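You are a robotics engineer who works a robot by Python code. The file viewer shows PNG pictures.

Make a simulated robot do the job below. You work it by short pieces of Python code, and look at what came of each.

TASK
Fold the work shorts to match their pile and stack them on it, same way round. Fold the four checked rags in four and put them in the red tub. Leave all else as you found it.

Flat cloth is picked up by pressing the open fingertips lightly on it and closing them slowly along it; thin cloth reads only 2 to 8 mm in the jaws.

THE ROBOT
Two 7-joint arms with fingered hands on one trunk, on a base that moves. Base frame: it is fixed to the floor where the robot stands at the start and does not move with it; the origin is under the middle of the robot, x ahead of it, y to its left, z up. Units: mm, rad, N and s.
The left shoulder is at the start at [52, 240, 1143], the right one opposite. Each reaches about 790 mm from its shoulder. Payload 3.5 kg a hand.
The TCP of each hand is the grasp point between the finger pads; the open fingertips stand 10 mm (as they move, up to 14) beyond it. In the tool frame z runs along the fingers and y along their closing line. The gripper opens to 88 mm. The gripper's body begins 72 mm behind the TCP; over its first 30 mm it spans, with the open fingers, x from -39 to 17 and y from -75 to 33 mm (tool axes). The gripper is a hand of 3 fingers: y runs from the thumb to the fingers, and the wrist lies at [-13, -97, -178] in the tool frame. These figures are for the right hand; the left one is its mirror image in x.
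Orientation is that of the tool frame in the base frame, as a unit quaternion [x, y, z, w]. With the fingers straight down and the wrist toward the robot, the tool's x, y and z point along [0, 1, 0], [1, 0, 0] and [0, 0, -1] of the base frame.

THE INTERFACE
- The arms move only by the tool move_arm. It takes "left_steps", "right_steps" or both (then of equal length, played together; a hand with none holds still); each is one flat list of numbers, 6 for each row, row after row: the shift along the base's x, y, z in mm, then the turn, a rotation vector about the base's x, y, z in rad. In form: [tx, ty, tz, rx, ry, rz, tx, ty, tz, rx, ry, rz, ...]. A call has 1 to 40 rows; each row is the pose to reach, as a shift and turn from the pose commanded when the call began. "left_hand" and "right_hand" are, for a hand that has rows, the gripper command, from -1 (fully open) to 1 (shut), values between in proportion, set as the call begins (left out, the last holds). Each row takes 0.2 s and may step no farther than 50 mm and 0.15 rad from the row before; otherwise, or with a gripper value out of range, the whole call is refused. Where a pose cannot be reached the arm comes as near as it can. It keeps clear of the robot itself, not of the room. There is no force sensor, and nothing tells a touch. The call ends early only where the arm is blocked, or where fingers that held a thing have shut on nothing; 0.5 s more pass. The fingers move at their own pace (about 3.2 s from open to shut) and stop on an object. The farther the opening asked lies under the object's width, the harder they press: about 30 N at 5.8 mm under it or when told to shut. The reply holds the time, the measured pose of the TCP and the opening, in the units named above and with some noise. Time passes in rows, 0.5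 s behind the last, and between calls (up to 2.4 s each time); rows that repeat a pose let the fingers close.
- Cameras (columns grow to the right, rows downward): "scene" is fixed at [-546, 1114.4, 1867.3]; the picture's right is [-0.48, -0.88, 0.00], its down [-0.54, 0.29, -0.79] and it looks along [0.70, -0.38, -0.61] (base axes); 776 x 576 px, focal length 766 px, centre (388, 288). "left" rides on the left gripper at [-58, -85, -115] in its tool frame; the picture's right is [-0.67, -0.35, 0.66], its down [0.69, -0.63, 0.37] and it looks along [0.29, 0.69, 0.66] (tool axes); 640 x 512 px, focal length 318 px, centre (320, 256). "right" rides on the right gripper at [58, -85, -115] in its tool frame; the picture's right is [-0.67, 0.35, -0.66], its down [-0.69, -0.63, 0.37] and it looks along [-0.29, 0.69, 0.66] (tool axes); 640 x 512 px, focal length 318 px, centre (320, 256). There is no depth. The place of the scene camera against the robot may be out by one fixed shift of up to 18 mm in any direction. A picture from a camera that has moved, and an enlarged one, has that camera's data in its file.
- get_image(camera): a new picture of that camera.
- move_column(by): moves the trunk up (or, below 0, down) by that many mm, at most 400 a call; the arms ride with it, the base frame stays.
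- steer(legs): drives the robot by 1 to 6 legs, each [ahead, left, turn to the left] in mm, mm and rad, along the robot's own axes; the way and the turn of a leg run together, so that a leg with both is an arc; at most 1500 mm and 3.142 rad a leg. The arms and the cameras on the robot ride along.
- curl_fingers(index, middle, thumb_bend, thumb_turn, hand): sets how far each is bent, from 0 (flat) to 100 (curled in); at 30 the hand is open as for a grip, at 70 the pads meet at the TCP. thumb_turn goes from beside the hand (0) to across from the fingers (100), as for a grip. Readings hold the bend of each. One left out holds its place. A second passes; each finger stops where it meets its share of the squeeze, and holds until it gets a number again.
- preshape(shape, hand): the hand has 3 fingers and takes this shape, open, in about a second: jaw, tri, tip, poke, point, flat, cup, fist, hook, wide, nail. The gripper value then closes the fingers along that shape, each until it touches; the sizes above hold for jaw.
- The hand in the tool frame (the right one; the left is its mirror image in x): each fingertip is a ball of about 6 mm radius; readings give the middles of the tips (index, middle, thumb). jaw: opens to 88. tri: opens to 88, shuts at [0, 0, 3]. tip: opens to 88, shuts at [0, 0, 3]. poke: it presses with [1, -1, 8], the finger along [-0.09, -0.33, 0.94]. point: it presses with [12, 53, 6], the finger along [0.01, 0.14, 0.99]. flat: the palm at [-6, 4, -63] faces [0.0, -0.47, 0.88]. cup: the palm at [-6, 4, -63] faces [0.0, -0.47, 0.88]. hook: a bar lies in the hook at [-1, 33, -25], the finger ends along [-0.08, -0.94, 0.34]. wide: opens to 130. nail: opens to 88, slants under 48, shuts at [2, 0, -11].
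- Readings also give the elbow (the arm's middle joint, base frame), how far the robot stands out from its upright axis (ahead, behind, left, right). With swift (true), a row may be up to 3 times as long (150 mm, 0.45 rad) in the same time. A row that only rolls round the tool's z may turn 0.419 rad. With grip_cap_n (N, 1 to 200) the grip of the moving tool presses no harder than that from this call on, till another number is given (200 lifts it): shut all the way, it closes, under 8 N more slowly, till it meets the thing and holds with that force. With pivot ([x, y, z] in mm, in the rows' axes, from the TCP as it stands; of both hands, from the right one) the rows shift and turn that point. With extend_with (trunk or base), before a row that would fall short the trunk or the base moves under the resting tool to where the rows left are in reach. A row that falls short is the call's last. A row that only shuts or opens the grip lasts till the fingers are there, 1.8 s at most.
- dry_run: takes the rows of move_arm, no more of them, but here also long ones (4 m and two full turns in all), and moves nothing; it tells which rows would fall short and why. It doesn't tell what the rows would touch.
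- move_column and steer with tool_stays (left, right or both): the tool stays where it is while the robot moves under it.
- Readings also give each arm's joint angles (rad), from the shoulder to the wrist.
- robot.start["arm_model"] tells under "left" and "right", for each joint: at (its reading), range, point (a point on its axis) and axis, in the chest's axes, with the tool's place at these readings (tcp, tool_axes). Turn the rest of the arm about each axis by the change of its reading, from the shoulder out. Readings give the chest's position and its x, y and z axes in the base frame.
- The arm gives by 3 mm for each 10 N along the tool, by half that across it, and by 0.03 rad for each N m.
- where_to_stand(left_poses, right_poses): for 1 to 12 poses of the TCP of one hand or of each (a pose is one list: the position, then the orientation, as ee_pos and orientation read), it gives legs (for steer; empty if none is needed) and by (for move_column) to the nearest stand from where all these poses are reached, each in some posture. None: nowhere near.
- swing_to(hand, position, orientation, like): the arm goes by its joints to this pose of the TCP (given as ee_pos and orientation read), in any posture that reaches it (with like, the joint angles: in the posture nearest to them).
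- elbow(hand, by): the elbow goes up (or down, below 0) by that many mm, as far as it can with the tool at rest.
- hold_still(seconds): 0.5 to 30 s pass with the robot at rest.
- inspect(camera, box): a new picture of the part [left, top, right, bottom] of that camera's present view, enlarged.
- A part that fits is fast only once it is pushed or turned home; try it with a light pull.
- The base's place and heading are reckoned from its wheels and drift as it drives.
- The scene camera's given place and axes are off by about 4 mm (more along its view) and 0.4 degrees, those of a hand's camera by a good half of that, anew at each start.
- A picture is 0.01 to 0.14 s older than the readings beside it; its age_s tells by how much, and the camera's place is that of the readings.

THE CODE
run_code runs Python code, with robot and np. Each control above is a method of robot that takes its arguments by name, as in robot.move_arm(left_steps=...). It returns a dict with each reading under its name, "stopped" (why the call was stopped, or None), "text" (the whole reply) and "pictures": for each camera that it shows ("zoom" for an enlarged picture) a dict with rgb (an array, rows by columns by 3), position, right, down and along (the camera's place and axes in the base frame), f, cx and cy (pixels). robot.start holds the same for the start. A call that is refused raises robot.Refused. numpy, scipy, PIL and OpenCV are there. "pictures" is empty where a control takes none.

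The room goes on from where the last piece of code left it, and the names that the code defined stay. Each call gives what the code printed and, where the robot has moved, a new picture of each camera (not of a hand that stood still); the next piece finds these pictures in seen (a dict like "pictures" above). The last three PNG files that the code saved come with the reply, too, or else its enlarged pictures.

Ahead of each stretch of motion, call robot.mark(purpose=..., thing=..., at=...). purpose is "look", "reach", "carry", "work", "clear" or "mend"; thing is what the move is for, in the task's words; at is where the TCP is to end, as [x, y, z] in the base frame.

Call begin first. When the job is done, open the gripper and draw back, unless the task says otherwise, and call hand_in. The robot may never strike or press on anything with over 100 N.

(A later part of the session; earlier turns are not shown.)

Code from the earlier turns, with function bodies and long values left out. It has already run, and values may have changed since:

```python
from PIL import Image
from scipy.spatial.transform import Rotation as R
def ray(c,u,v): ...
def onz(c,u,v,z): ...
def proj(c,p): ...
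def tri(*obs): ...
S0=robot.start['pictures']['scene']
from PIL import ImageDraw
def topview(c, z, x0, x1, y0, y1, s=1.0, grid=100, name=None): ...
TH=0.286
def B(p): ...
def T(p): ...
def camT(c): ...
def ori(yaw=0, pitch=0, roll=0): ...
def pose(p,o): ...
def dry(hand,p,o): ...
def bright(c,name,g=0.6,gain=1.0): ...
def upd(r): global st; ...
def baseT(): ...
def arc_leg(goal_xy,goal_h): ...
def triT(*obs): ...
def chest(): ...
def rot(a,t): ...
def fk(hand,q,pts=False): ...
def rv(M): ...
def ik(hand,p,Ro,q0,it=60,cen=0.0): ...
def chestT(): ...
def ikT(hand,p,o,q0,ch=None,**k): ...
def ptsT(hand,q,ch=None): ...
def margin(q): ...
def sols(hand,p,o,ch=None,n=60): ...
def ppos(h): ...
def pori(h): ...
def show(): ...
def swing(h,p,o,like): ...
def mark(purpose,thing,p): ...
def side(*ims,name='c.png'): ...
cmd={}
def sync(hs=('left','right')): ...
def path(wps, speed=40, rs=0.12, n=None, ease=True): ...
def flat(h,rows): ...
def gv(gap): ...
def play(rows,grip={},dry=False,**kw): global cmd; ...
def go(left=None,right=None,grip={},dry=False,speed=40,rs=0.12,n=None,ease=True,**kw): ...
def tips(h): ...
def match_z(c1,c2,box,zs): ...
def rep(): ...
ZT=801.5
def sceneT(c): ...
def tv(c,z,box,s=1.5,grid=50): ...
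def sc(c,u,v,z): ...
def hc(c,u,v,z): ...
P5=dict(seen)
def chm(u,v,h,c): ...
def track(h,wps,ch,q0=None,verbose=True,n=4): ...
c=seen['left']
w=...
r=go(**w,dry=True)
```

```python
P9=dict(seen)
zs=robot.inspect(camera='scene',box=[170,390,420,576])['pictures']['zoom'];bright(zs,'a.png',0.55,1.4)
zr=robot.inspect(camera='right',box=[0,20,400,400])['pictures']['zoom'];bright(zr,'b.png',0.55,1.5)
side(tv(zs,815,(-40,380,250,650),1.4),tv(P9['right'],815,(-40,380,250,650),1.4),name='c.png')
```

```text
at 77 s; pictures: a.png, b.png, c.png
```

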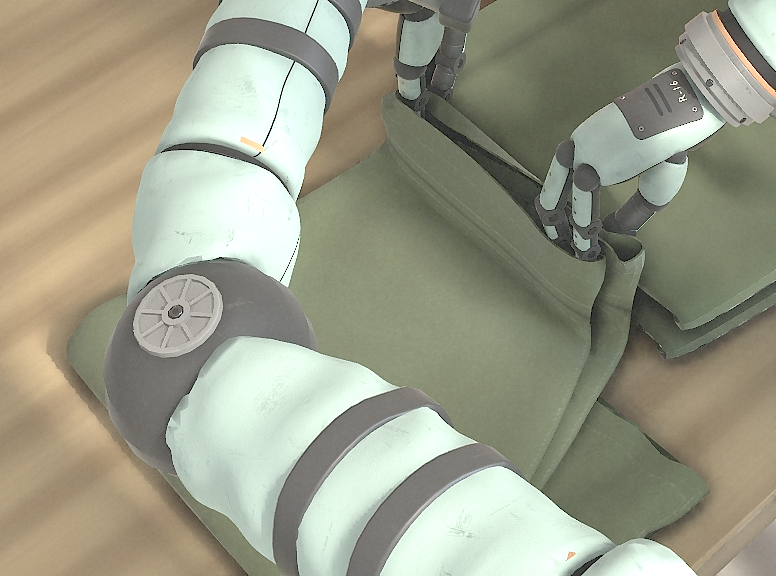

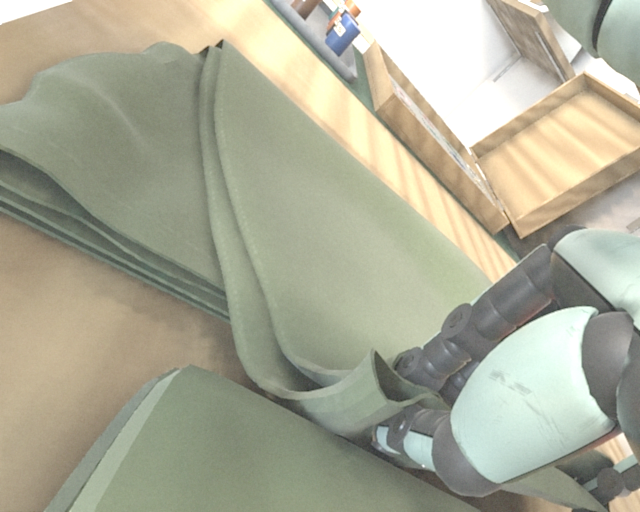

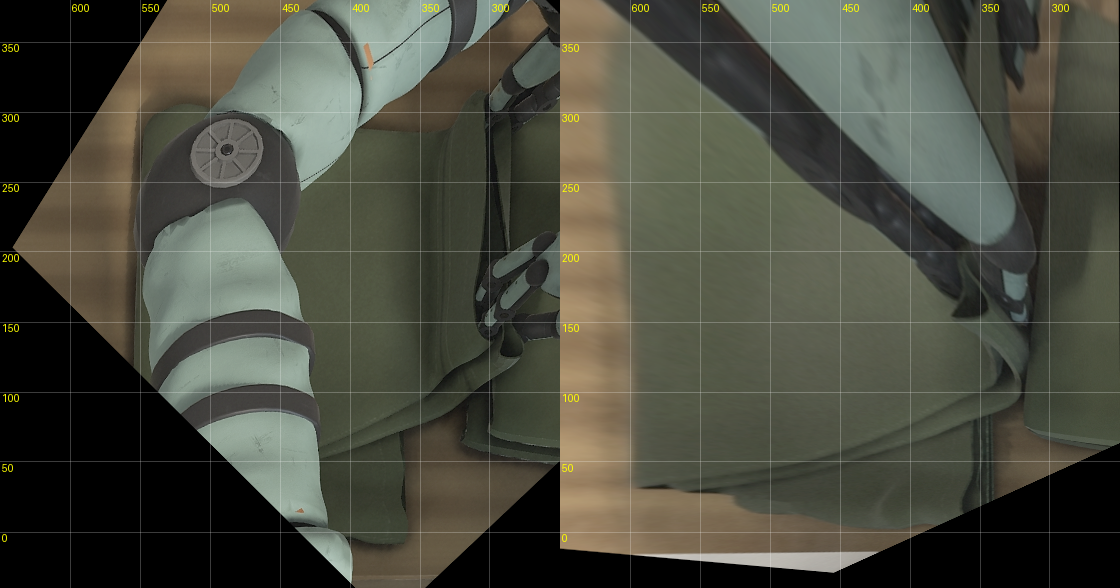

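```python
go(left=[([284,303,840],ori(-1.2,-0.55))],right=[([142,303,840],ori(1.2,0.45))],speed=12)
mark('clear','work shorts',[284,270,930])
w=dict(left=[([284,300,843],ori(-1.2,-0.55)),([284,280,853],ori(-1.2,-0.5)),([280,262,885],ori(-1.25,-0.35)),([270,275,935],ori(-1.3,-0.1))],right=[([142,300,843],ori(1.2,0.45)),([142,280,853],ori(1.2,0.42)),([140,260,885],ori(1.1,0.3)),([130,245,935],ori(0.8,0.1))])
rows=path(w,speed=15)
rows={h:[rows[h][0]]*2+rows[h] for h in rows}
r=play(rows,dry=True)
if 'every row' in r['text']:play(rows,grip={'left':gv(24),'right':gv(24)});show()
```

```text
dev left [-1.5  2.5  0.7]
dev right [-0.4  3.4  2.1]
DRY every row is in reach
left 
dev left [-0.4  2.9 -0.4]
dev right [-0.2  4.  -0.4]
left [269.6 277.9 934.6] yaw,pitch,roll [-1.3 -0.1 -0. ] gap 26.1 q [ 1.69  0.57 -0.89  1.34  2.   -1.62  0.27] elbow [ 101.  584. 1038.]
right [129.8 249.  934.6] yaw,pitch,roll [ 0.8  0.1 -0. ] gap 24.0 q [ 1.35  1.   -0.69  2.36  1.66 -1.66  1.26] elbow [  35. -108. 1004.]
base (array([-314.1,  314.1]), 0.001) chest [-258.  310. 1046.] pitch 0.28 [-131.0, 323.0] t 80.7
at 81 s; pictures: scene, right, left
```

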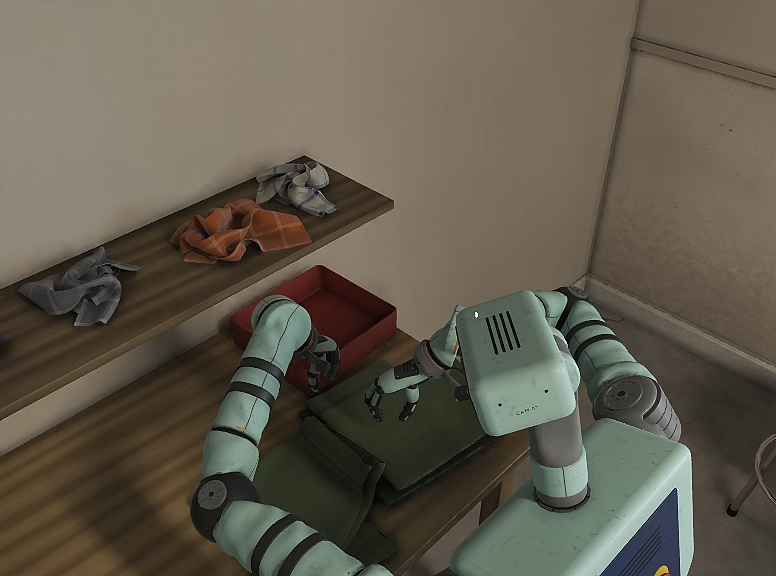

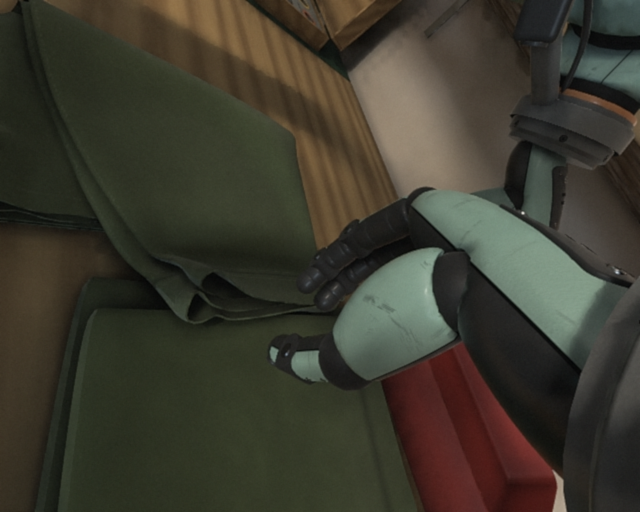

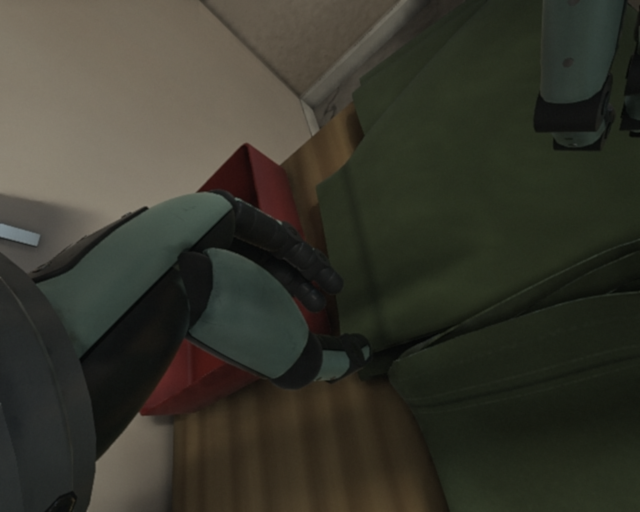

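```python
P10=dict(seen)
print('waist R',triT((P10['left'],317,186),(P9['left'],217,46)))
print('fold L',triT((P10['right'],92,310),(P9['right'],137,291)))
print('waist R scene',triT((P10['left'],317,186),(P9['left'],217,46)), [sc(S0,376,363,z) for z in (820,830,840)])
side(tv(P10['left'],830,(0,400,-20,420),1.3),tv(P10['right'],830,(0,400,-20,420),1.3),name='a.png')
for stand in [(-430,620,0,-92),(-420,700,-0.3,-92),(-400,760,-0.5,-92)]:
    ch=chm(*stand);print(stand)
    ql_,_,_=track('left',[([270,580,935],ori(-1.3,0)),([285,540,812],ori(-1.45,0.08)),([250,570,1000],ori(-1.1,0.1)),([190,680,1120],ori(-0.1,0.3))],ch)
    qr_,_,_=track('right',[([20,550,935],ori(0.8,0)),([40,545,900],ori(-0.5,0)),([55,540,812],ori(-1.1,0.08)),([90,500,1000],ori(-0.7,0.1)),([190,450,1120],ori(0.3,0.3))],ch)
```

```text
waist R (array([341.3,  37. , 784.9]), [2.8, 2.8])
fold L (array([ 62.8, 282.4, 855. ]), [0.0, 0.0])
waist R scene (array([341.3,  37. , 784.9]), [2.8, 2.8]) [array([316.4,  97.2, 820. ]), array([308.7, 104.5, 830. ]), array([301. , 111.9, 840. ])]
(-430, 620, 0, -92)
left [270. 580. 935.] [ 2.    0.13 -0.48  0.03  1.79 -1.57 -0.57] m 0.0 err 8.7 0.01 elb [ -33.  746. 1102.] w [ 246.  678. 1111.]
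left [285. 540. 812.] [ 1.8   0.04  0.17  0.03  1.13 -1.36 -0.88] m 0.0 err 37.4 0.074 elb [ -26.  754. 1044.] w [242. 669. 988.]
left [ 250.  570. 1000.] [ 2.97  2.57  1.84  0.03  1.74 -1.81 -3.  ] m 0.0 err 1227.2 2.32 elb [-391. 1114.  947.] w [-449. 1384.  870.]
left [ 190.  680. 1120.] [ 2.97  2.57  1.8   0.03  1.35 -1.54 -3.  ] m 0.0 err 1130.2 2.815 elb [-392. 1113.  947.] w [-449. 1384.  870.]
right [ 20. 550. 935.] [ 1.42  1.02 -0.74  2.28  1.77 -1.69  1.22] m 0.23 err 0.0 0.0 elb [ -73.  202. 1019.] w [ -38.  472. 1113.]
right [ 40. 545. 900.] [ 2.12  0.83 -1.6   2.16  1.97 -2.03  2.95] m 0.05 err 0.1 0.0 elb [ -41.  306. 1163.] w [ -51.  580. 1078.]
right [ 55. 540. 812.] [ 2.61  0.16 -2.45  1.82  2.32 -1.18  3.  ] m 0.0 err 0.2 0.006 elb [ -97.  516. 1228.] w [ -7. 633. 982.]
right [  90.  500. 1000.] [ 2.72  0.83 -2.12  1.97  2.14 -1.64  2.63] m 0.25 err 0.1 0.0 elb [-125.  335. 1294.] w [  -5.  564. 1167.]
right [ 190.  450. 1120.] [ 2.19  1.33 -1.39  1.75  1.77 -1.21  1.09] m 0.76 err 0.0 0.0 elb [-129.  186. 1190.] w [  55.  395. 1261.]
(-420, 700, -0.3, -92)
left [270. 580. 935.] [ 1.63  0.67 -0.76  1.    1.93 -1.54  0.04] m 0.93 err 0.0 0.0 elb [  62.  872. 1032.] w [ 256.  677. 1113.]
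left [285. 540. 812.] [ 1.53  0.39 -0.61  0.58  1.82 -1.36 -0.52] m 0.54 err 0.0 0.0 elb [ 43. 808. 980.] w [284. 652. 981.]
left [ 250.  570. 1000.] [ 1.62  0.72 -0.65  1.25  1.77 -1.57  0.44] m 1.09 err 0.0 0.0 elb [  62.  889. 1040.] w [ 210.  677. 1167.]
left [ 190.  680. 1120.] [ 2.    1.14 -1.02  1.87  1.78 -2.1   1.99] m 0.64 err 0.0 0.0 elb [  29.  976. 1161.] w [  47.  707. 1261.]
right [ 20. 550. 935.] [ 1.46  0.82 -0.77  2.07  1.82 -1.63  0.87] m 0.44 err 0.0 0.0 elb [-160.  236. 1003.] w [ -38.  472. 1113.]
right [ 40. 545. 900.] [ 1.98  0.71 -1.43  2.05  1.81 -2.03  2.64] m 0.36 err 0.0 0.0 elb [-116.  304. 1120.] w [ -51.  580. 1078.]
right [ 55. 540. 812.] [ 2.44  0.23 -2.19  1.72  2.08 -1.44  3.  ] m 0.0 err 0.2 0.006 elb [-109.  473. 1197.] w [ -7. 633. 982.]
right [  90.  500. 1000.] [ 2.52  0.74 -1.86  1.82  1.99 -1.67  2.44] m 0.45 err 0.0 0.0 elb [-168.  344. 1256.] w [  -5.  564. 1167.]
right [ 190.  450. 1120.] [ 2.07  0.99 -1.19  1.43  1.84 -1.17  0.75] m 0.9 err 0.0 0.0 elb [-172.  248. 1166.] w [  55.  395. 1261.]
(-400, 760, -0.5, -92)
left [270. 580. 935.] [ 1.51  0.91 -0.76  1.29  1.9  -1.49  0.27] m 0.97 err 0.0 0.0 elb [ 115.  912. 1028.] w [ 256.  677. 1113.]
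left [285. 540. 812.] [ 1.34  0.67 -0.67  1.01  1.77 -1.28 -0.21] m 0.98 err 0.0 0.0 elb [ 98. 869. 954.] w [284. 652. 981.]
left [ 250.  570. 1000.] [ 1.56  0.96 -0.71  1.48  1.77 -1.52  0.65] m 1.04 err 0.0 0.0 elb [ 116.  921. 1048.] w [ 210.  677. 1167.]
left [ 190.  680. 1120.] [ 2.12  1.29 -1.17  1.99  1.94 -2.22  2.24] m 0.52 err 0.0 0.0 elb [  77.  982. 1184.] w [  47.  707. 1261.]
right [ 20. 550. 935.] [ 1.49  0.71 -0.77  1.94  1.89 -1.62  0.63] m 0.57 err 0.0 0.0 elb [-212.  275.  996.] w [ -38.  472. 1113.]
right [ 40. 545. 900.] [ 1.9   0.64 -1.33  1.99  1.7  -1.98  2.41] m 0.53 err 0.0 0.0 elb [-169.  319. 1094.] w [ -51.  580. 1078.]
right [ 55. 540. 812.] [ 2.21  0.31 -1.91  1.69  1.9  -1.75  3.  ] m 0.0 err 0.0 0.0 elb [-128.  431. 1145.] w [ -7. 633. 982.]
right [  90.  500. 1000.] [ 2.34  0.69 -1.62  1.74  1.88 -1.74  2.3 ] m 0.63 err 0.0 0.0 elb [-195.  353. 1215.] w [  -5.  564. 1167.]
right [ 190.  450. 1120.] [ 2.    0.74 -0.99  1.19  1.88 -1.25  0.51] m 0.97 err 0.0 0.0 elb [-190.  308. 1140.] w [  55.  395. 1261.]
at 81 s; pictures: a.png
```

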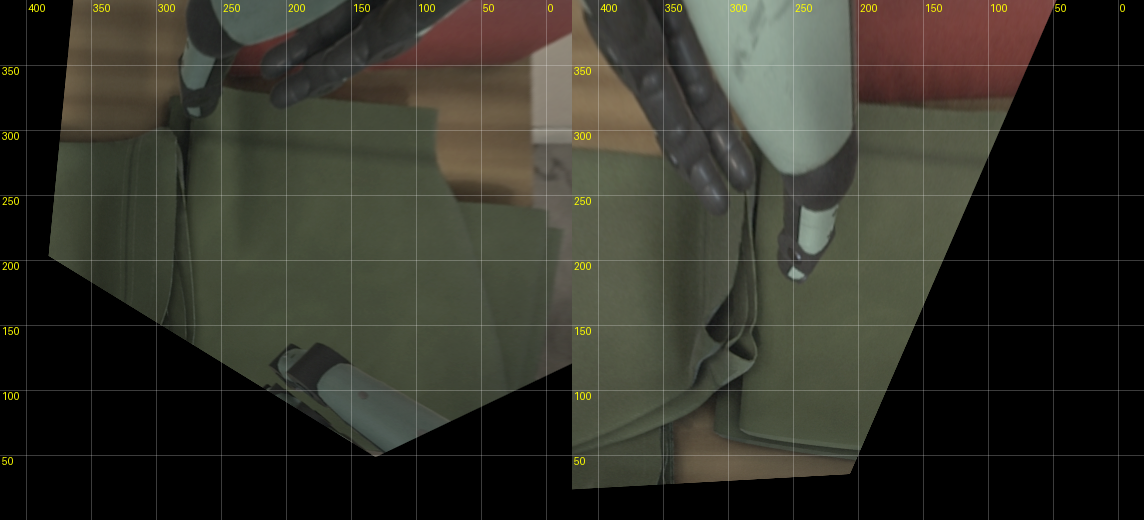

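```python
ch=chm(-410,770,-0.58,-92)
for y in(-0.9,-1.0,-1.1,-1.2):
    q,e,a=ikT('right',[65,535,812],ori(y,0.08),[2.21,0.31,-1.91,1.69,1.9,-1.75,2.9],ch,cen=0.15);print(y,q,round(e,1),round(a,3))
mark('reach','work shorts',[283,535,812])
l=arc_leg(B([-410,770,0]),TH-0.58);print(l)
upd(robot.steer(legs=[l]));sync();show()
oL=ori(-1.5,0.08);oR=ori(-1.0,0.08)
w=dict(left=[([200,490,925],ori(-1.6,0.0)),([283,540,880],oL)],right=[([-10,500,925],ori(-0.4,0.08)),([68,538,880],oR)])
r=go(left=w['left']+[([283,535,810],oL)],right=w['right']+[([68,535,810],oR)],dry=True)
if 'every row' in r['text']:go(**w,grip={'left':gv(60),'right':gv(60)});show()
```

```text
-0.9 [ 2.12  0.31 -1.82  1.62  1.67 -1.68  2.71] 0.0 0.0
-1.0 [ 2.15  0.27 -1.85  1.57  1.76 -1.7   2.78] 0.0 0.0
-1.1 [ 2.18  0.23 -1.87  1.52  1.85 -1.72  2.84] 0.0 0.0
-1.2 [ 2.2   0.18 -1.9   1.46  1.95 -1.74  2.89] 0.0 0.0
[-225.26579223618722, 415.39775926535145, -0.581]
left [ 61.2 408.5 935.2] yaw,pitch,roll [-1.88 -0.1   0.  ] gap 26.1 q [ 1.69  0.57 -0.89  1.34  2.   -1.62  0.27] elbow [  91.  756. 1038.]
right [-70.9 462.2 934.8] yaw,pitch,roll [ 0.21  0.1  -0.  ] gap 24.0 q [ 1.35  1.   -0.69  2.36  1.66 -1.66  1.26] elbow [-348.  217. 1003.]
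base (array([-407.1,  759.9]), -0.596) chest [-360.  728. 1046.] pitch 0.279 [-131.0, 323.0] t 83.9
DRY every row is in reach
left 
left [283.9 540.1 879.2] yaw,pitch,roll [-1.5   0.08 -0.  ] gap 58.2 q [ 1.37  0.88 -0.65  1.16  1.93 -1.4  -0.11] elbow [115. 878. 990.]
right [ 68.4 537.4 880.1] yaw,pitch,roll [-1.    0.08 -0.  ] gap 61.2 q [ 1.98  0.32 -1.43  1.6   1.87 -2.25  2.88] elbow [-162.  388. 1091.]
base (array([-407.1,  759.9]), -0.596) chest [-358.  729. 1046.] pitch 0.279 [-131.0, 323.0] t 87.4
at 87 s; pictures: scene, right, left
```

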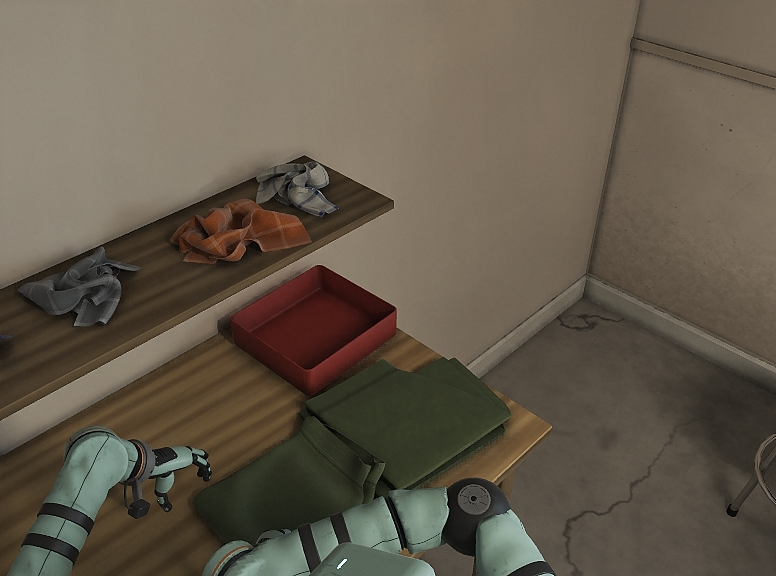

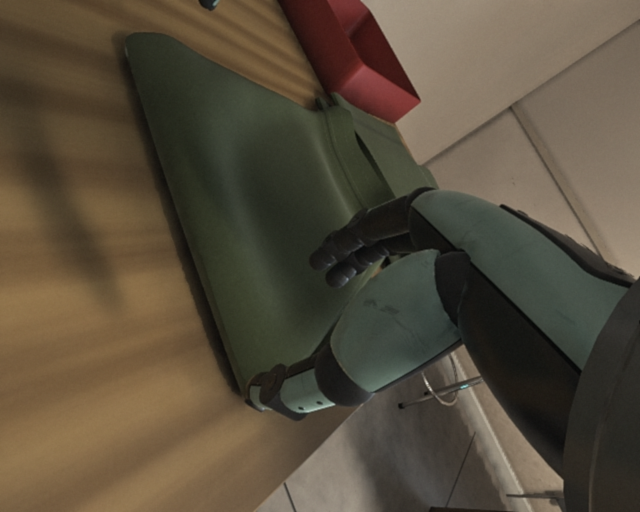

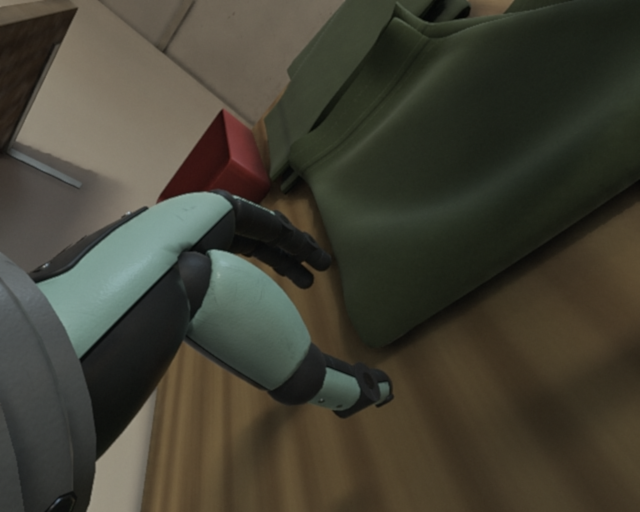

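```python
P11=dict(seen)
side(tv(P11['left'],815,(-40,380,380,640),1.6),tv(P11['right'],815,(-40,380,380,640),1.6),name='a.png')
zs=robot.inspect(camera='scene',box=[280,330,540,520])['pictures']['zoom'];bright(zs,'b.png',0.55,1.4)
side(tv(S0,828,(-40,380,-40,380),1.3),tv(zs,828,(-40,380,-40,380),1.3),name='c.png')
```

```text
at 87 s; pictures: a.png, b.png, c.png
```

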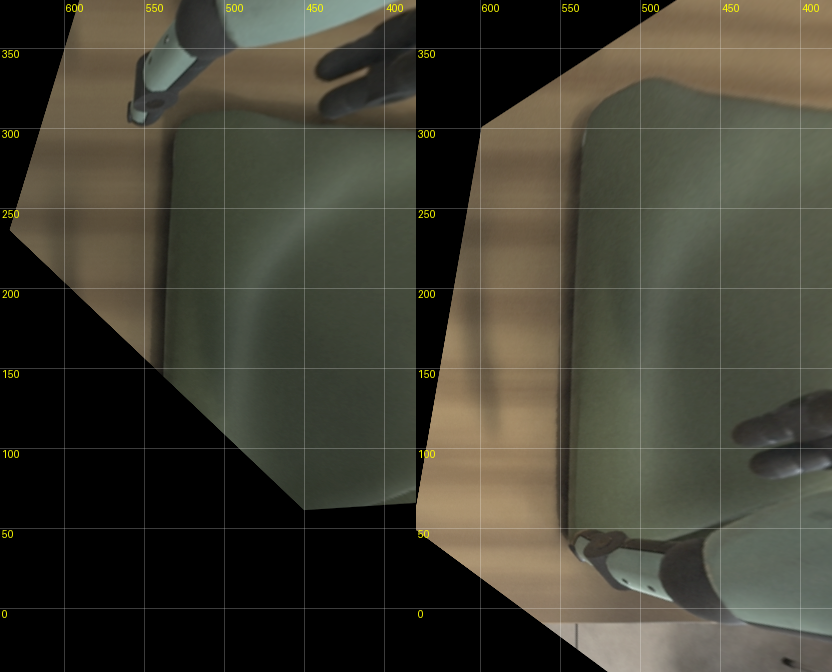

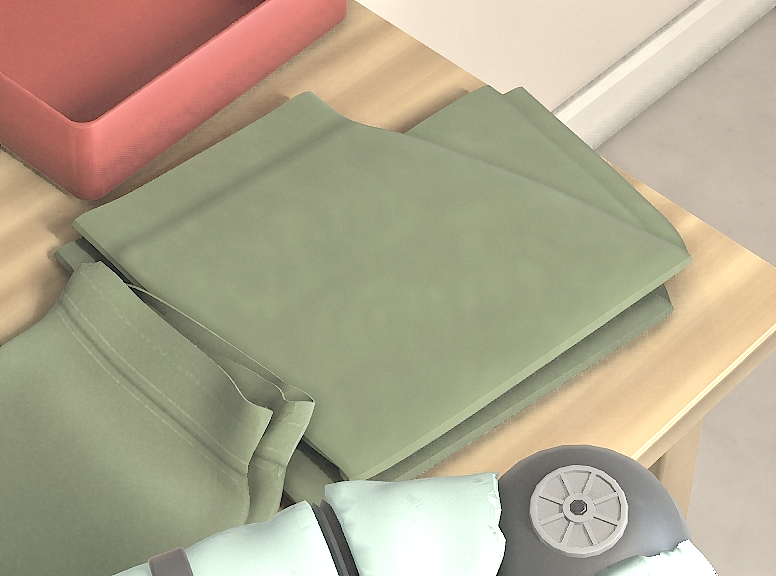

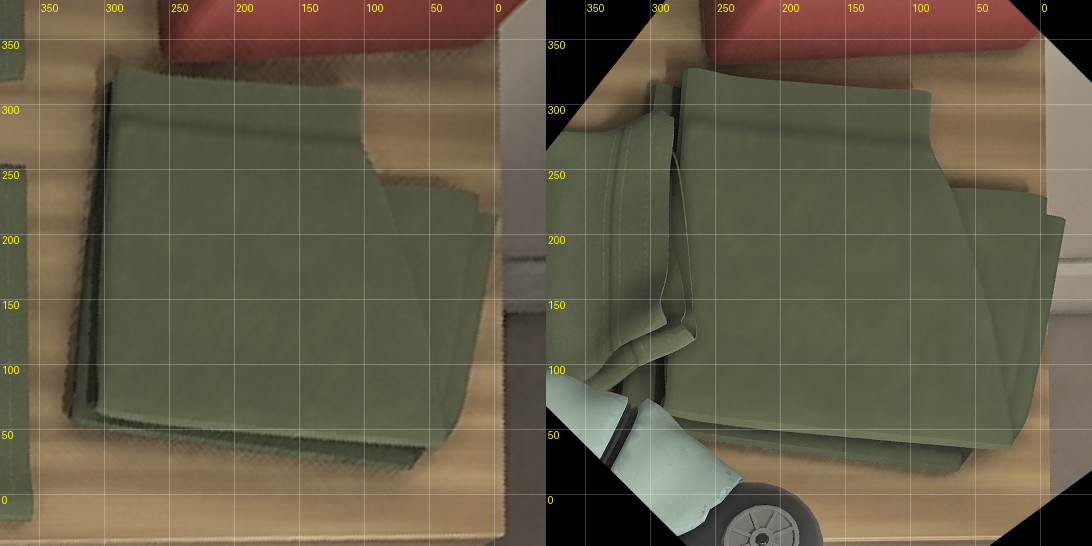

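```python
go(left=[([282,516,840],oL),([282,515,810],oL)],right=[([70,529,840],oR),([70,528,810],oR)],speed=16);rep()
zl=robot.get_image(camera='left')['pictures']['left'];bright(zl,'a.png',0.5,1.6)
go(left=[([282,515,810],oL)],right=[([70,528,810],oR)],grip={'left':1,'right':1},n=11,ease=False);rep()
zl=robot.inspect(camera='left',box=[260,200,480,400])['pictures']['zoom'];bright(zl,'b.png',0.5,1.8)
zr=robot.inspect(camera='right',box=[160,220,400,440])['pictures']['zoom'];bright(zr,'c.png',0.55,1.5)
```

```text
dev right [ 0.6 -0.2  3.1]
left cmd z 810.0 dev [-0.2  1.1  2.4] gap 58.2 [42.0, 43.0, 45.0, 99.0] tips z [811.9 812.5 807.3] rot [-8. -3. -0.]
right cmd z 810.0 dev [ 0.6 -0.2  3.1] gap 61.5 [43.0, 43.0, 42.0, 99.0] tips z [813.6 814.2 806.9] rot [-11.  -4.  -0.]
dev left [-1.5 -0.9  4.1]
dev right [ 0.9 -1.5  3.8]
left cmd z 810.0 dev [-1.5 -0.9  4.1] gap 13.2 [60.0, 61.0, 71.0, 100.0] tips z [814.2 813.6 812.9] rot [-11.  -1.  -4.]
right cmd z 810.0 dev [ 0.9 -1.5  3.8] gap 15.0 [50.0, 49.0, 70.0, 100.0] tips z [813.  813.4 817.2] rot [-14.  -9.   2.]
at 96 s; pictures: scene, right, left, a.png, b.png, c.png
```

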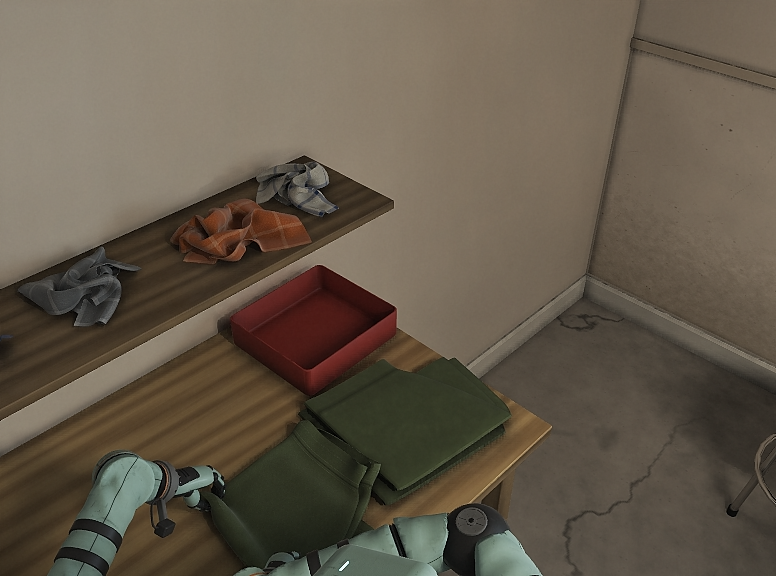

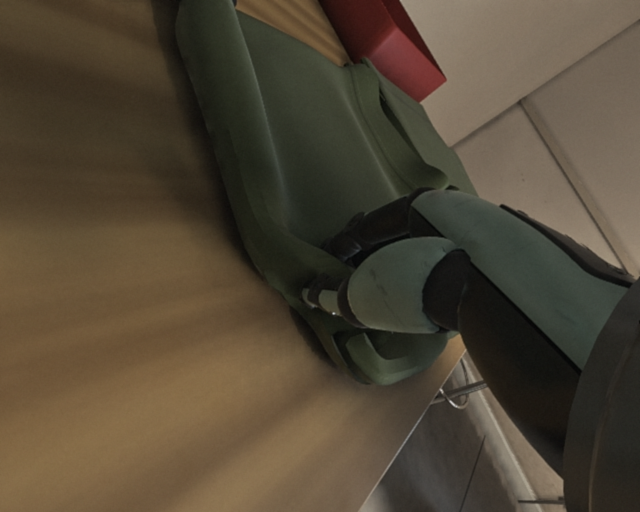

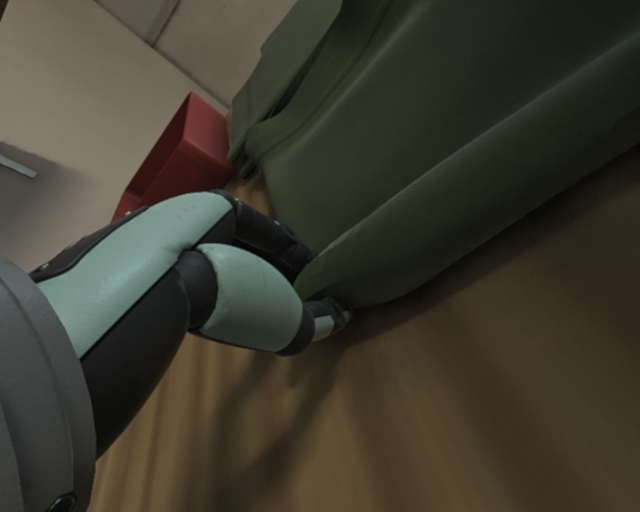

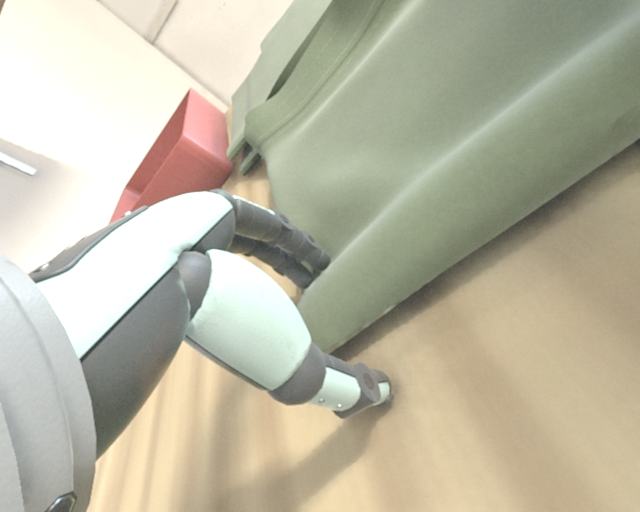

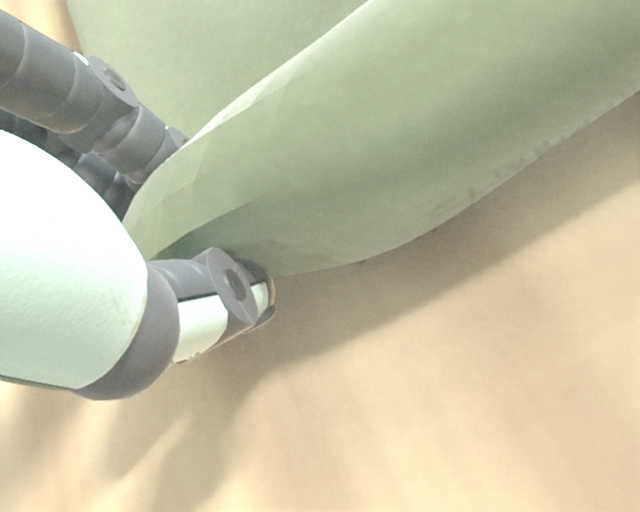

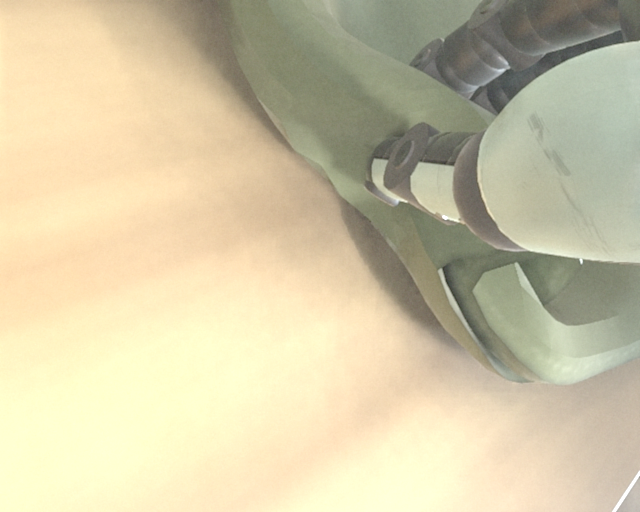

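```python
mark('carry','work shorts',[85,260,845])
G0={h:(cmd[h][0].copy(),cmd[h][1]) for h in cmd};C0=(G0['left'][0]+G0['right'][0])/2
def pair(wl,G=None,C=None):
    G=G or G0;C=C0 if C is None else C;out={'left':[],'right':[]}
    for c,ang,tilt in wl:
        Rz_=R.from_rotvec([0,0,ang])
        ax=G['left'][0]-G['right'][0];ax[2]=0;ax/=np.linalg.norm(ax)
        for h in out:out[h].append((np.array(c,float)+Rz_.apply(G[h][0]-C),Rz_*R.from_rotvec(-ax*tilt)*G[h][1]))
    return out
w=pair([([176,515,870],0,0),([168,490,970],0.05,0),([150,462,1075],0.2,0)])
r=go(**w,dry=True)
if 'every row' in r['text']:go(**w,speed=25);show()
zs=robot.inspect(camera='scene',box=[170,330,470,560])['pictures']['zoom'];bright(zs,'b.png',0.55,1.4)
```

```text
DRY every row is in reach
left 
left [ 255.2  475.4 1074.5] yaw,pitch,roll [-1.31  0.08 -0.  ] gap 12.3 q [ 1.85  0.78 -0.73  0.96  1.94 -1.67  0.36] elbow [ 104.  803. 1108.]
right [  46.2  445.9 1075. ] yaw,pitch,roll [-0.8   0.08  0.  ] gap 13.2 q [ 2.12  0.7  -1.11  1.67  2.07 -2.33  2.4 ] elbow [-233.  314. 1172.]
base (array([-407.1,  759.9]), -0.596) chest [-359.  728. 1046.] pitch 0.279 [-131.0, 323.0] t 98.6
at 100 s; pictures: scene, right, left, b.png
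```

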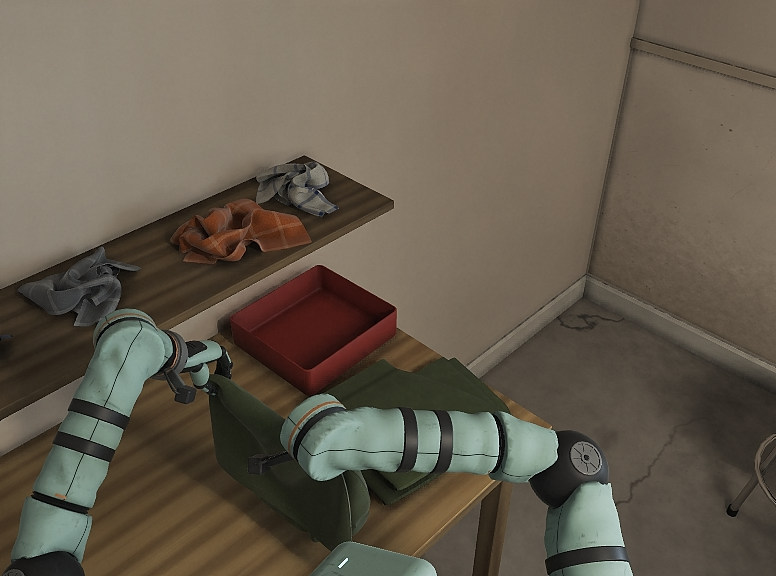

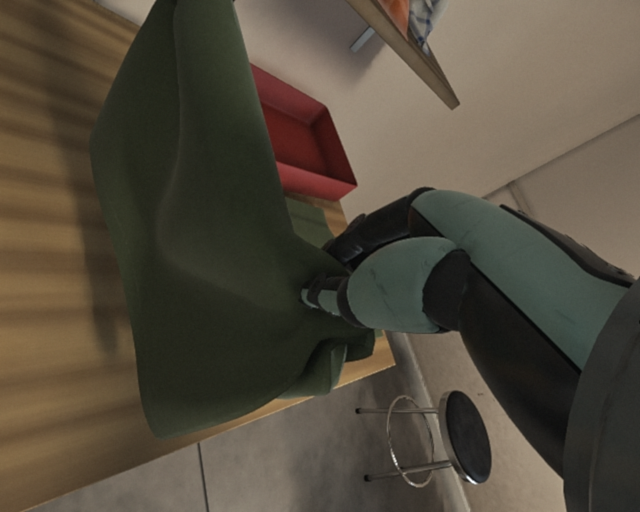

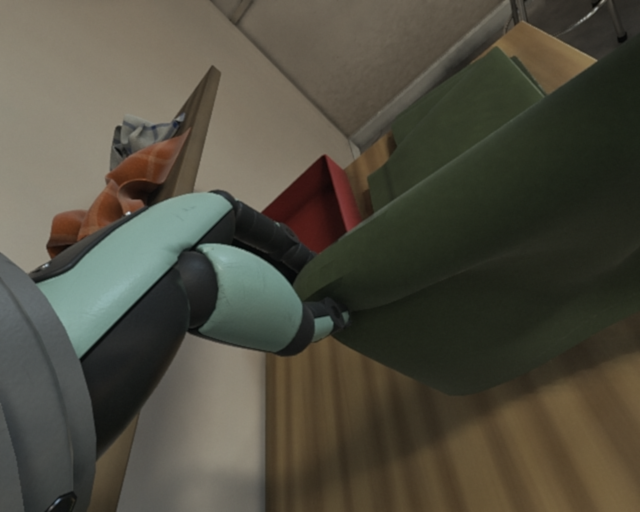

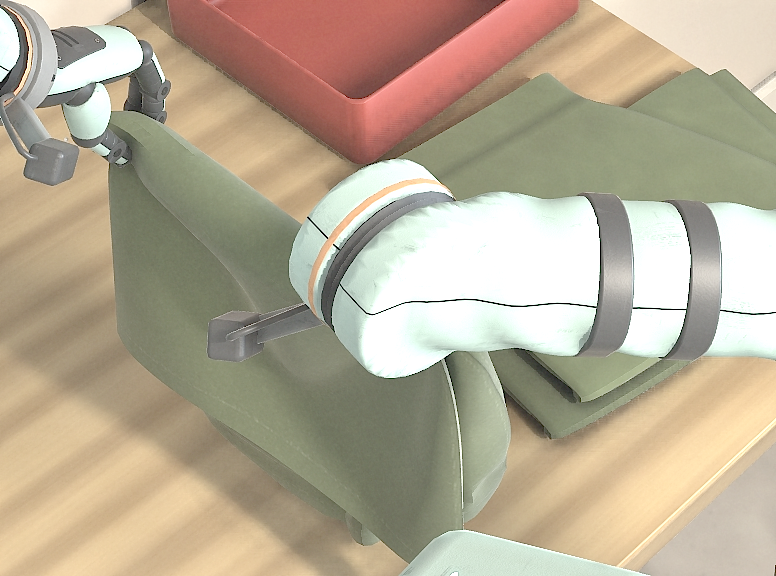

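```python
w=pair([([135,445,1110],0.5,0.1),([125,437,1120],0.92,0.25)])
r=go(**w,dry=True)
if 'every row' in r['text']:
    go(**w,speed=25,rs=0.08);show()
    l=arc_leg(B([-440,170,0]),TH);print(l)
    upd(robot.steer(legs=[l]));sync();show()
zs=robot.inspect(camera='scene',box=[230,280,560,540])['pictures']['zoom'];bright(zs,'b.png',0.55,1.4)
```

```text
DRY every row is in reach
left 
left [ 194.6  517.1 1120. ] yaw,pitch,roll [-0.57  0.33 -0.04] gap 12.3 q [ 1.95  1.07 -0.98  1.73  1.6  -1.79  1.65] elbow [ 107.  879. 1147.]
right [  56.7  354.9 1120.2] yaw,pitch,roll [-0.05  0.28 -0.15] gap 12.6 q [ 1.7   0.77 -0.48  1.7   1.63 -2.    1.12] elbow [-260.  260. 1070.]
base (array([-407.1,  759.9]), -0.596) chest [-359.  728. 1045.] pitch 0.28 [-131.0, 323.0] t 106.3
[143.9266427187058, -582.1546320099051, 0.596]
left [ 197.7  332.5 1119.8] yaw,pitch,roll [ 0.03  0.33 -0.03] gap 12.0 q [ 1.96  1.07 -0.98  1.73  1.6  -1.8   1.65] elbow [ -80.  581. 1147.]
right [ 175.7  121.1 1119.2] yaw,pitch,roll [ 0.56  0.28 -0.15] gap 12.3 q [ 1.7   0.77 -0.48  1.71  1.63 -2.    1.12] elbow [ -31. -137. 1069.]
base (array([-435.2,  193.2]), 0.013) chest [-377.  192. 1045.] pitch 0.281 [-131.0, 324.0] t 110.5
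at 112 s; pictures: scene, right, left, b.png
```

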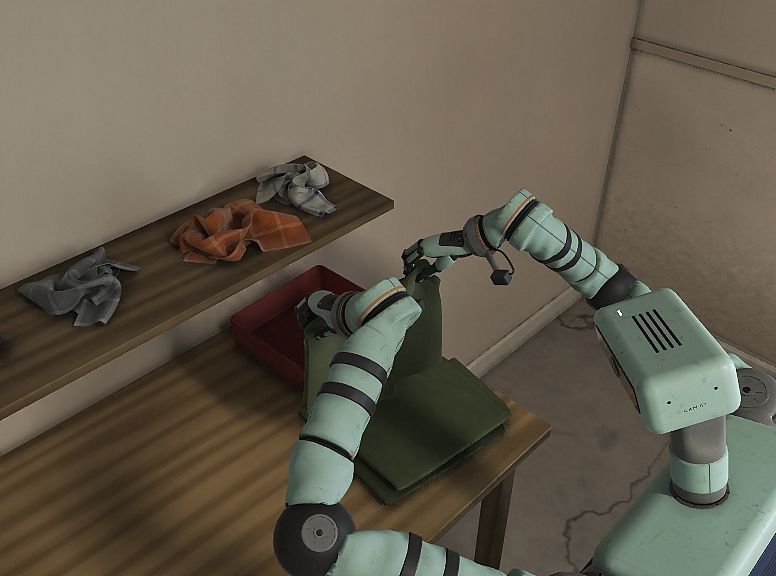

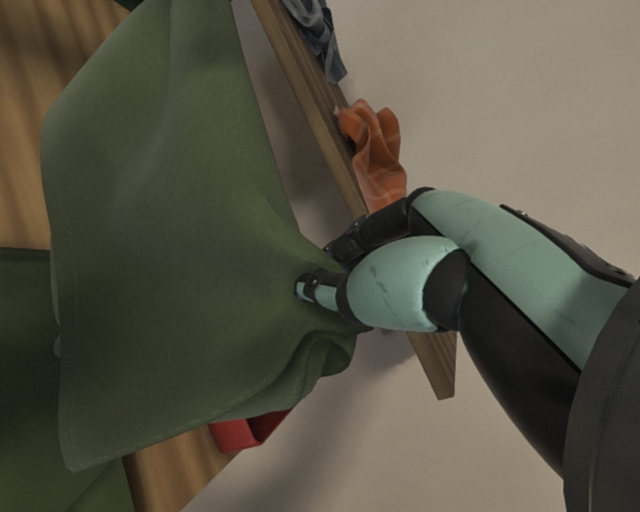

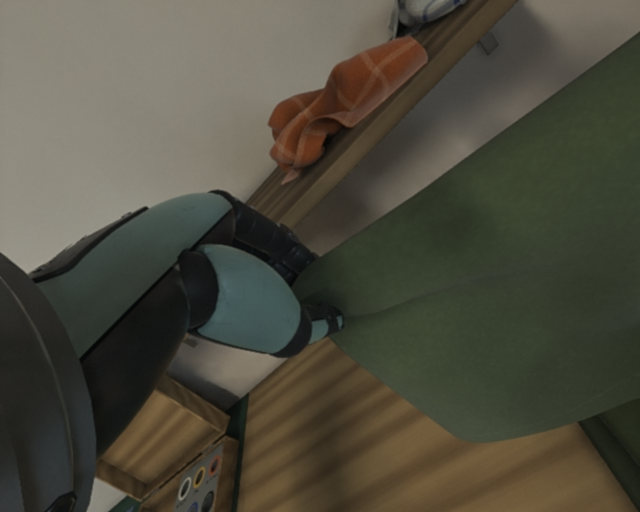

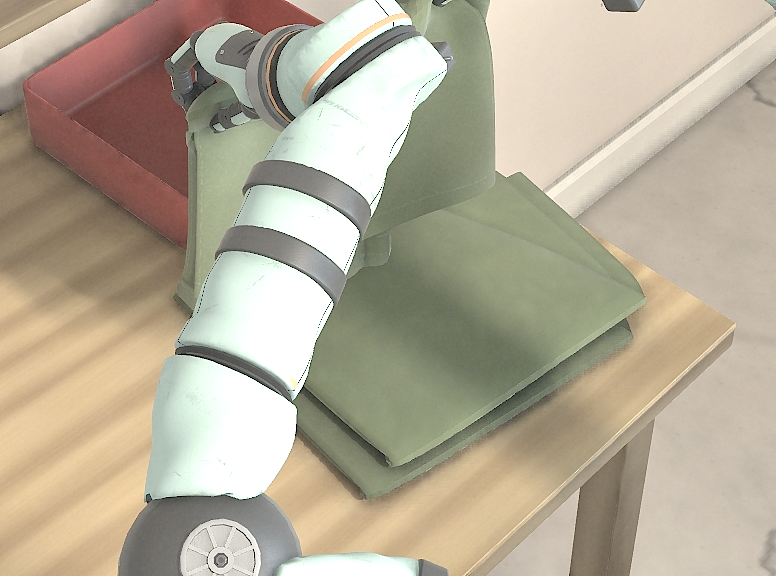

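```python
P12=dict(seen)
side(tv(P12['left'],828,(0,400,-40,420),1.2),tv(P12['right'],828,(0,400,-40,420),1.2),name='a.png')
def overlay(c,pts,name,g=0.6):
    I=Image.fromarray((255*np.clip(1.2*(c['rgb']/255.)**g,0,1)).astype('u1'));d=ImageDraw.Draw(I)
    cc=sceneT(c) if np.linalg.norm(np.array(c['position'])-S0['position'])<1 else camT(c)
    for p in pts:
        u,v=proj(cc,p);d.ellipse([u-3,v-3,u+3,v+3],outline=(255,0,255))
    I.save(name)
def camp(h):return ppos(h)+pori(h).apply([58 if h=='right' else -58,-85,-115])
zs=robot.inspect(camera='scene',box=[280,190,540,385])['pictures']['zoom']
overlay(zs,list(tips('left'))+list(tips('right'))+[camp('right'),camp('left')],'b.png')
c=P12['right'];print('table right edge',hc(c,190,505,ZT),hc(c,235,455,ZT),'shelf corner',hc(c,440,400,1109))
c=P12['left'];print('green edge',hc(c,233,500,ZT),hc(c,247,398,ZT))
print('scene: table corner',sc(S0,551,427,ZT),sc(S0,400,329,ZT))
```

```text
table right edge [301.9 -29.7 801.5] [386.2 -24.3 801.5] shelf corner [ 370.3  -13.1 1109. ]
green edge [399.8 881.7 801.5] [619.2 871.5 801.5]
scene: table corner [-20.5 -26.1 801.5] [370.5 -26.2 801.5]
at 113 s; pictures: a.png, b.png
```

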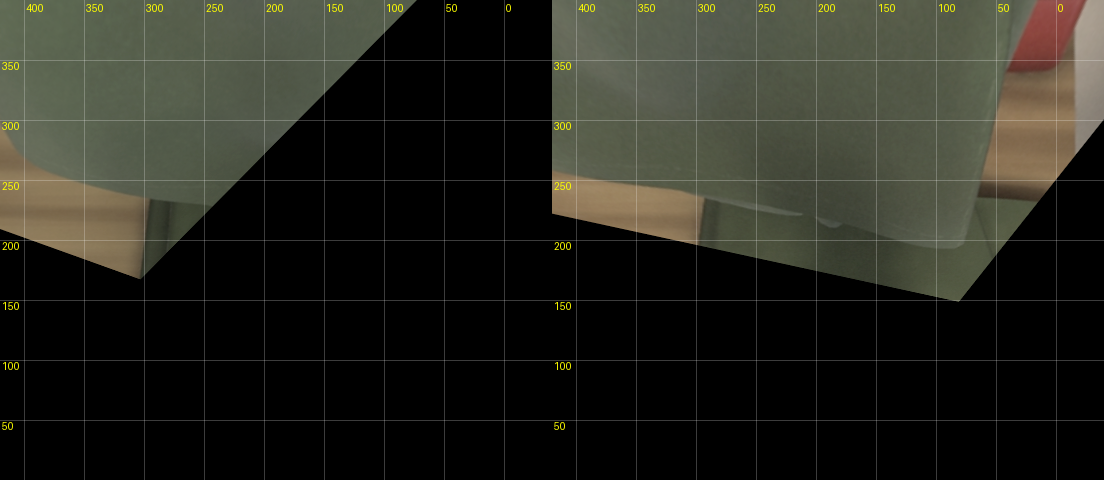

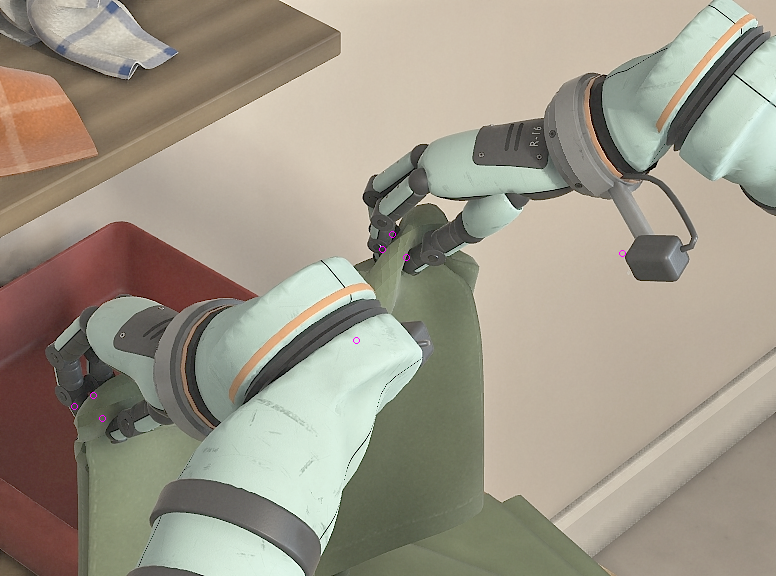

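```python
G1={h:(cmd[h][0].copy(),cmd[h][1]) for h in cmd};C1=G1['left'][0]
w=pair([([292,255,1116],0,0.1),([327,241,1088],0,0.15),([324,241,1060],0,0.15),([280,246,1025],0,0.15),([200,253,945],0,0.2)],G1,C1)
w2=pair([([120,261,875],0,0.25),([86,264,852],0,0.3)],G1,C1)
r=go(left=w['left']+w2['left'],right=w['right']+w2['right'],dry=True)
if 'every row' in r['text']:go(**w,speed=22);show()
zs=robot.inspect(camera='scene',box=[260,300,540,520])['pictures']['zoom'];bright(zs,'b.png',0.55,1.4)
```

```text
DRY every row is in reach
left 
left [199.2 252.1 944.9] yaw,pitch,roll [ 0.04  0.53 -0.06] gap 12.0 q [ 1.62  0.83 -1.16  1.94  0.91 -1.75  2.05] elbow [ -46.  548. 1036.]
right [177.4  41.8 944.7] yaw,pitch,roll [ 0.61  0.44 -0.29] gap 12.3 q [ 0.99  0.84 -0.33  2.1   1.05 -1.52  0.77] elbow [-115. -217.  906.]
base (array([-435.2,  193.2]), 0.013) chest [-378.  192. 1046.] pitch 0.28 [-131.0, 324.0] t 116.8
at 117 s; pictures: scene, right, left, b.png
```

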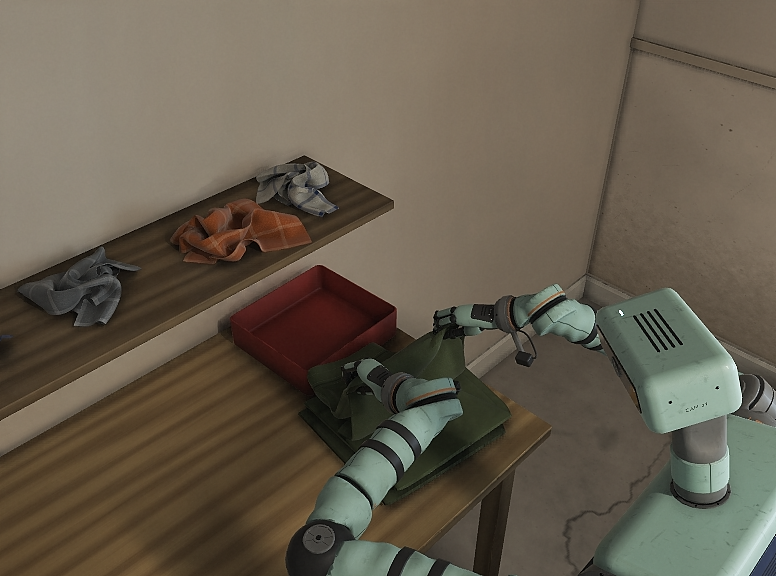

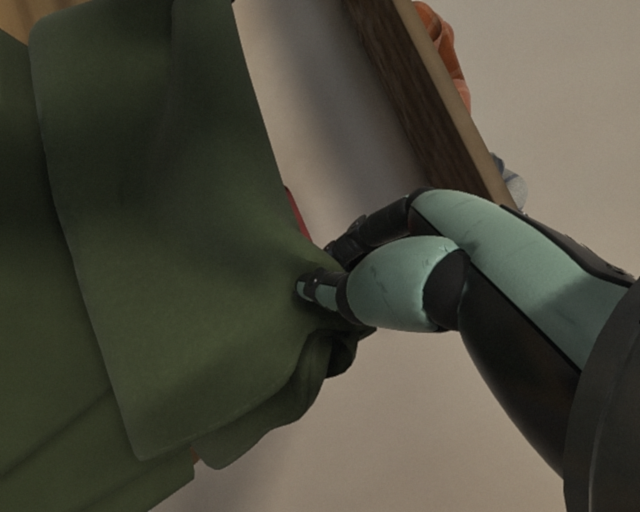

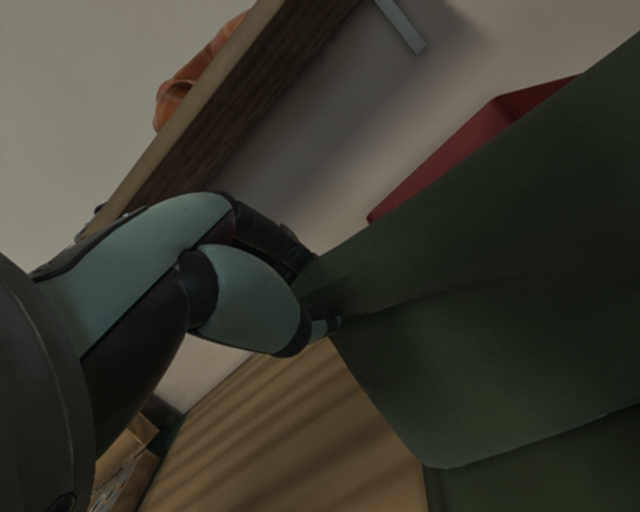

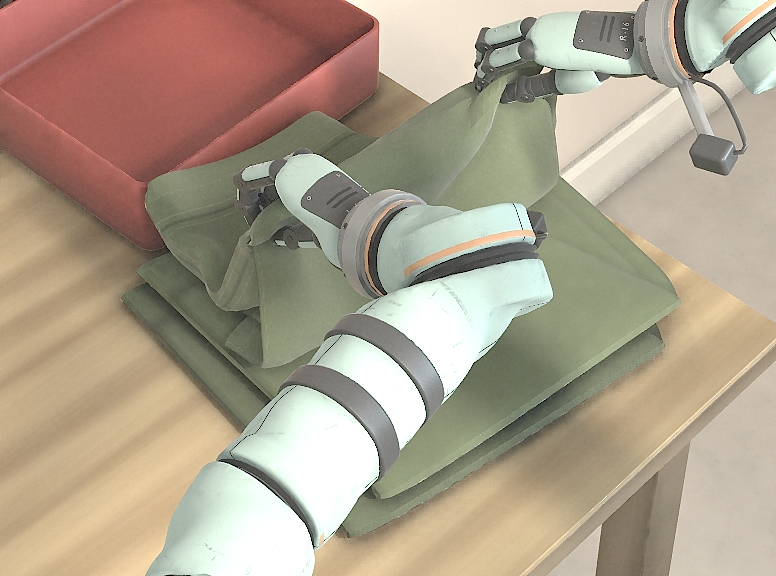

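```python
go(**w2,speed=18);show()
zs=robot.inspect(camera='scene',box=[260,320,540,530])['pictures']['zoom'];bright(zs,'b.png',0.55,1.4)
tv(zs,838,(-40,400,-60,380),1.6).save('c.png')
```

```text
left [ 84.5 263.6 851.4] yaw,pitch,roll [ 0.05  0.62 -0.08] gap 12.0 q [ 1.31  0.8  -1.3   2.32  0.65 -2.17  2.43] elbow [-74. 567. 947.]
right [ 63.3  52.9 851.9] yaw,pitch,roll [ 0.64  0.51 -0.36] gap 12.3 q [ 0.54  0.79 -0.43  2.49  0.55 -1.45  0.86] elbow [-220. -234.  827.]
base (array([-435.2,  193.2]), 0.013) chest [-379.  192. 1046.] pitch 0.278 [-131.0, 324.0] t 119.5
at 120 s; pictures: scene, right, left, b.png, c.png
```

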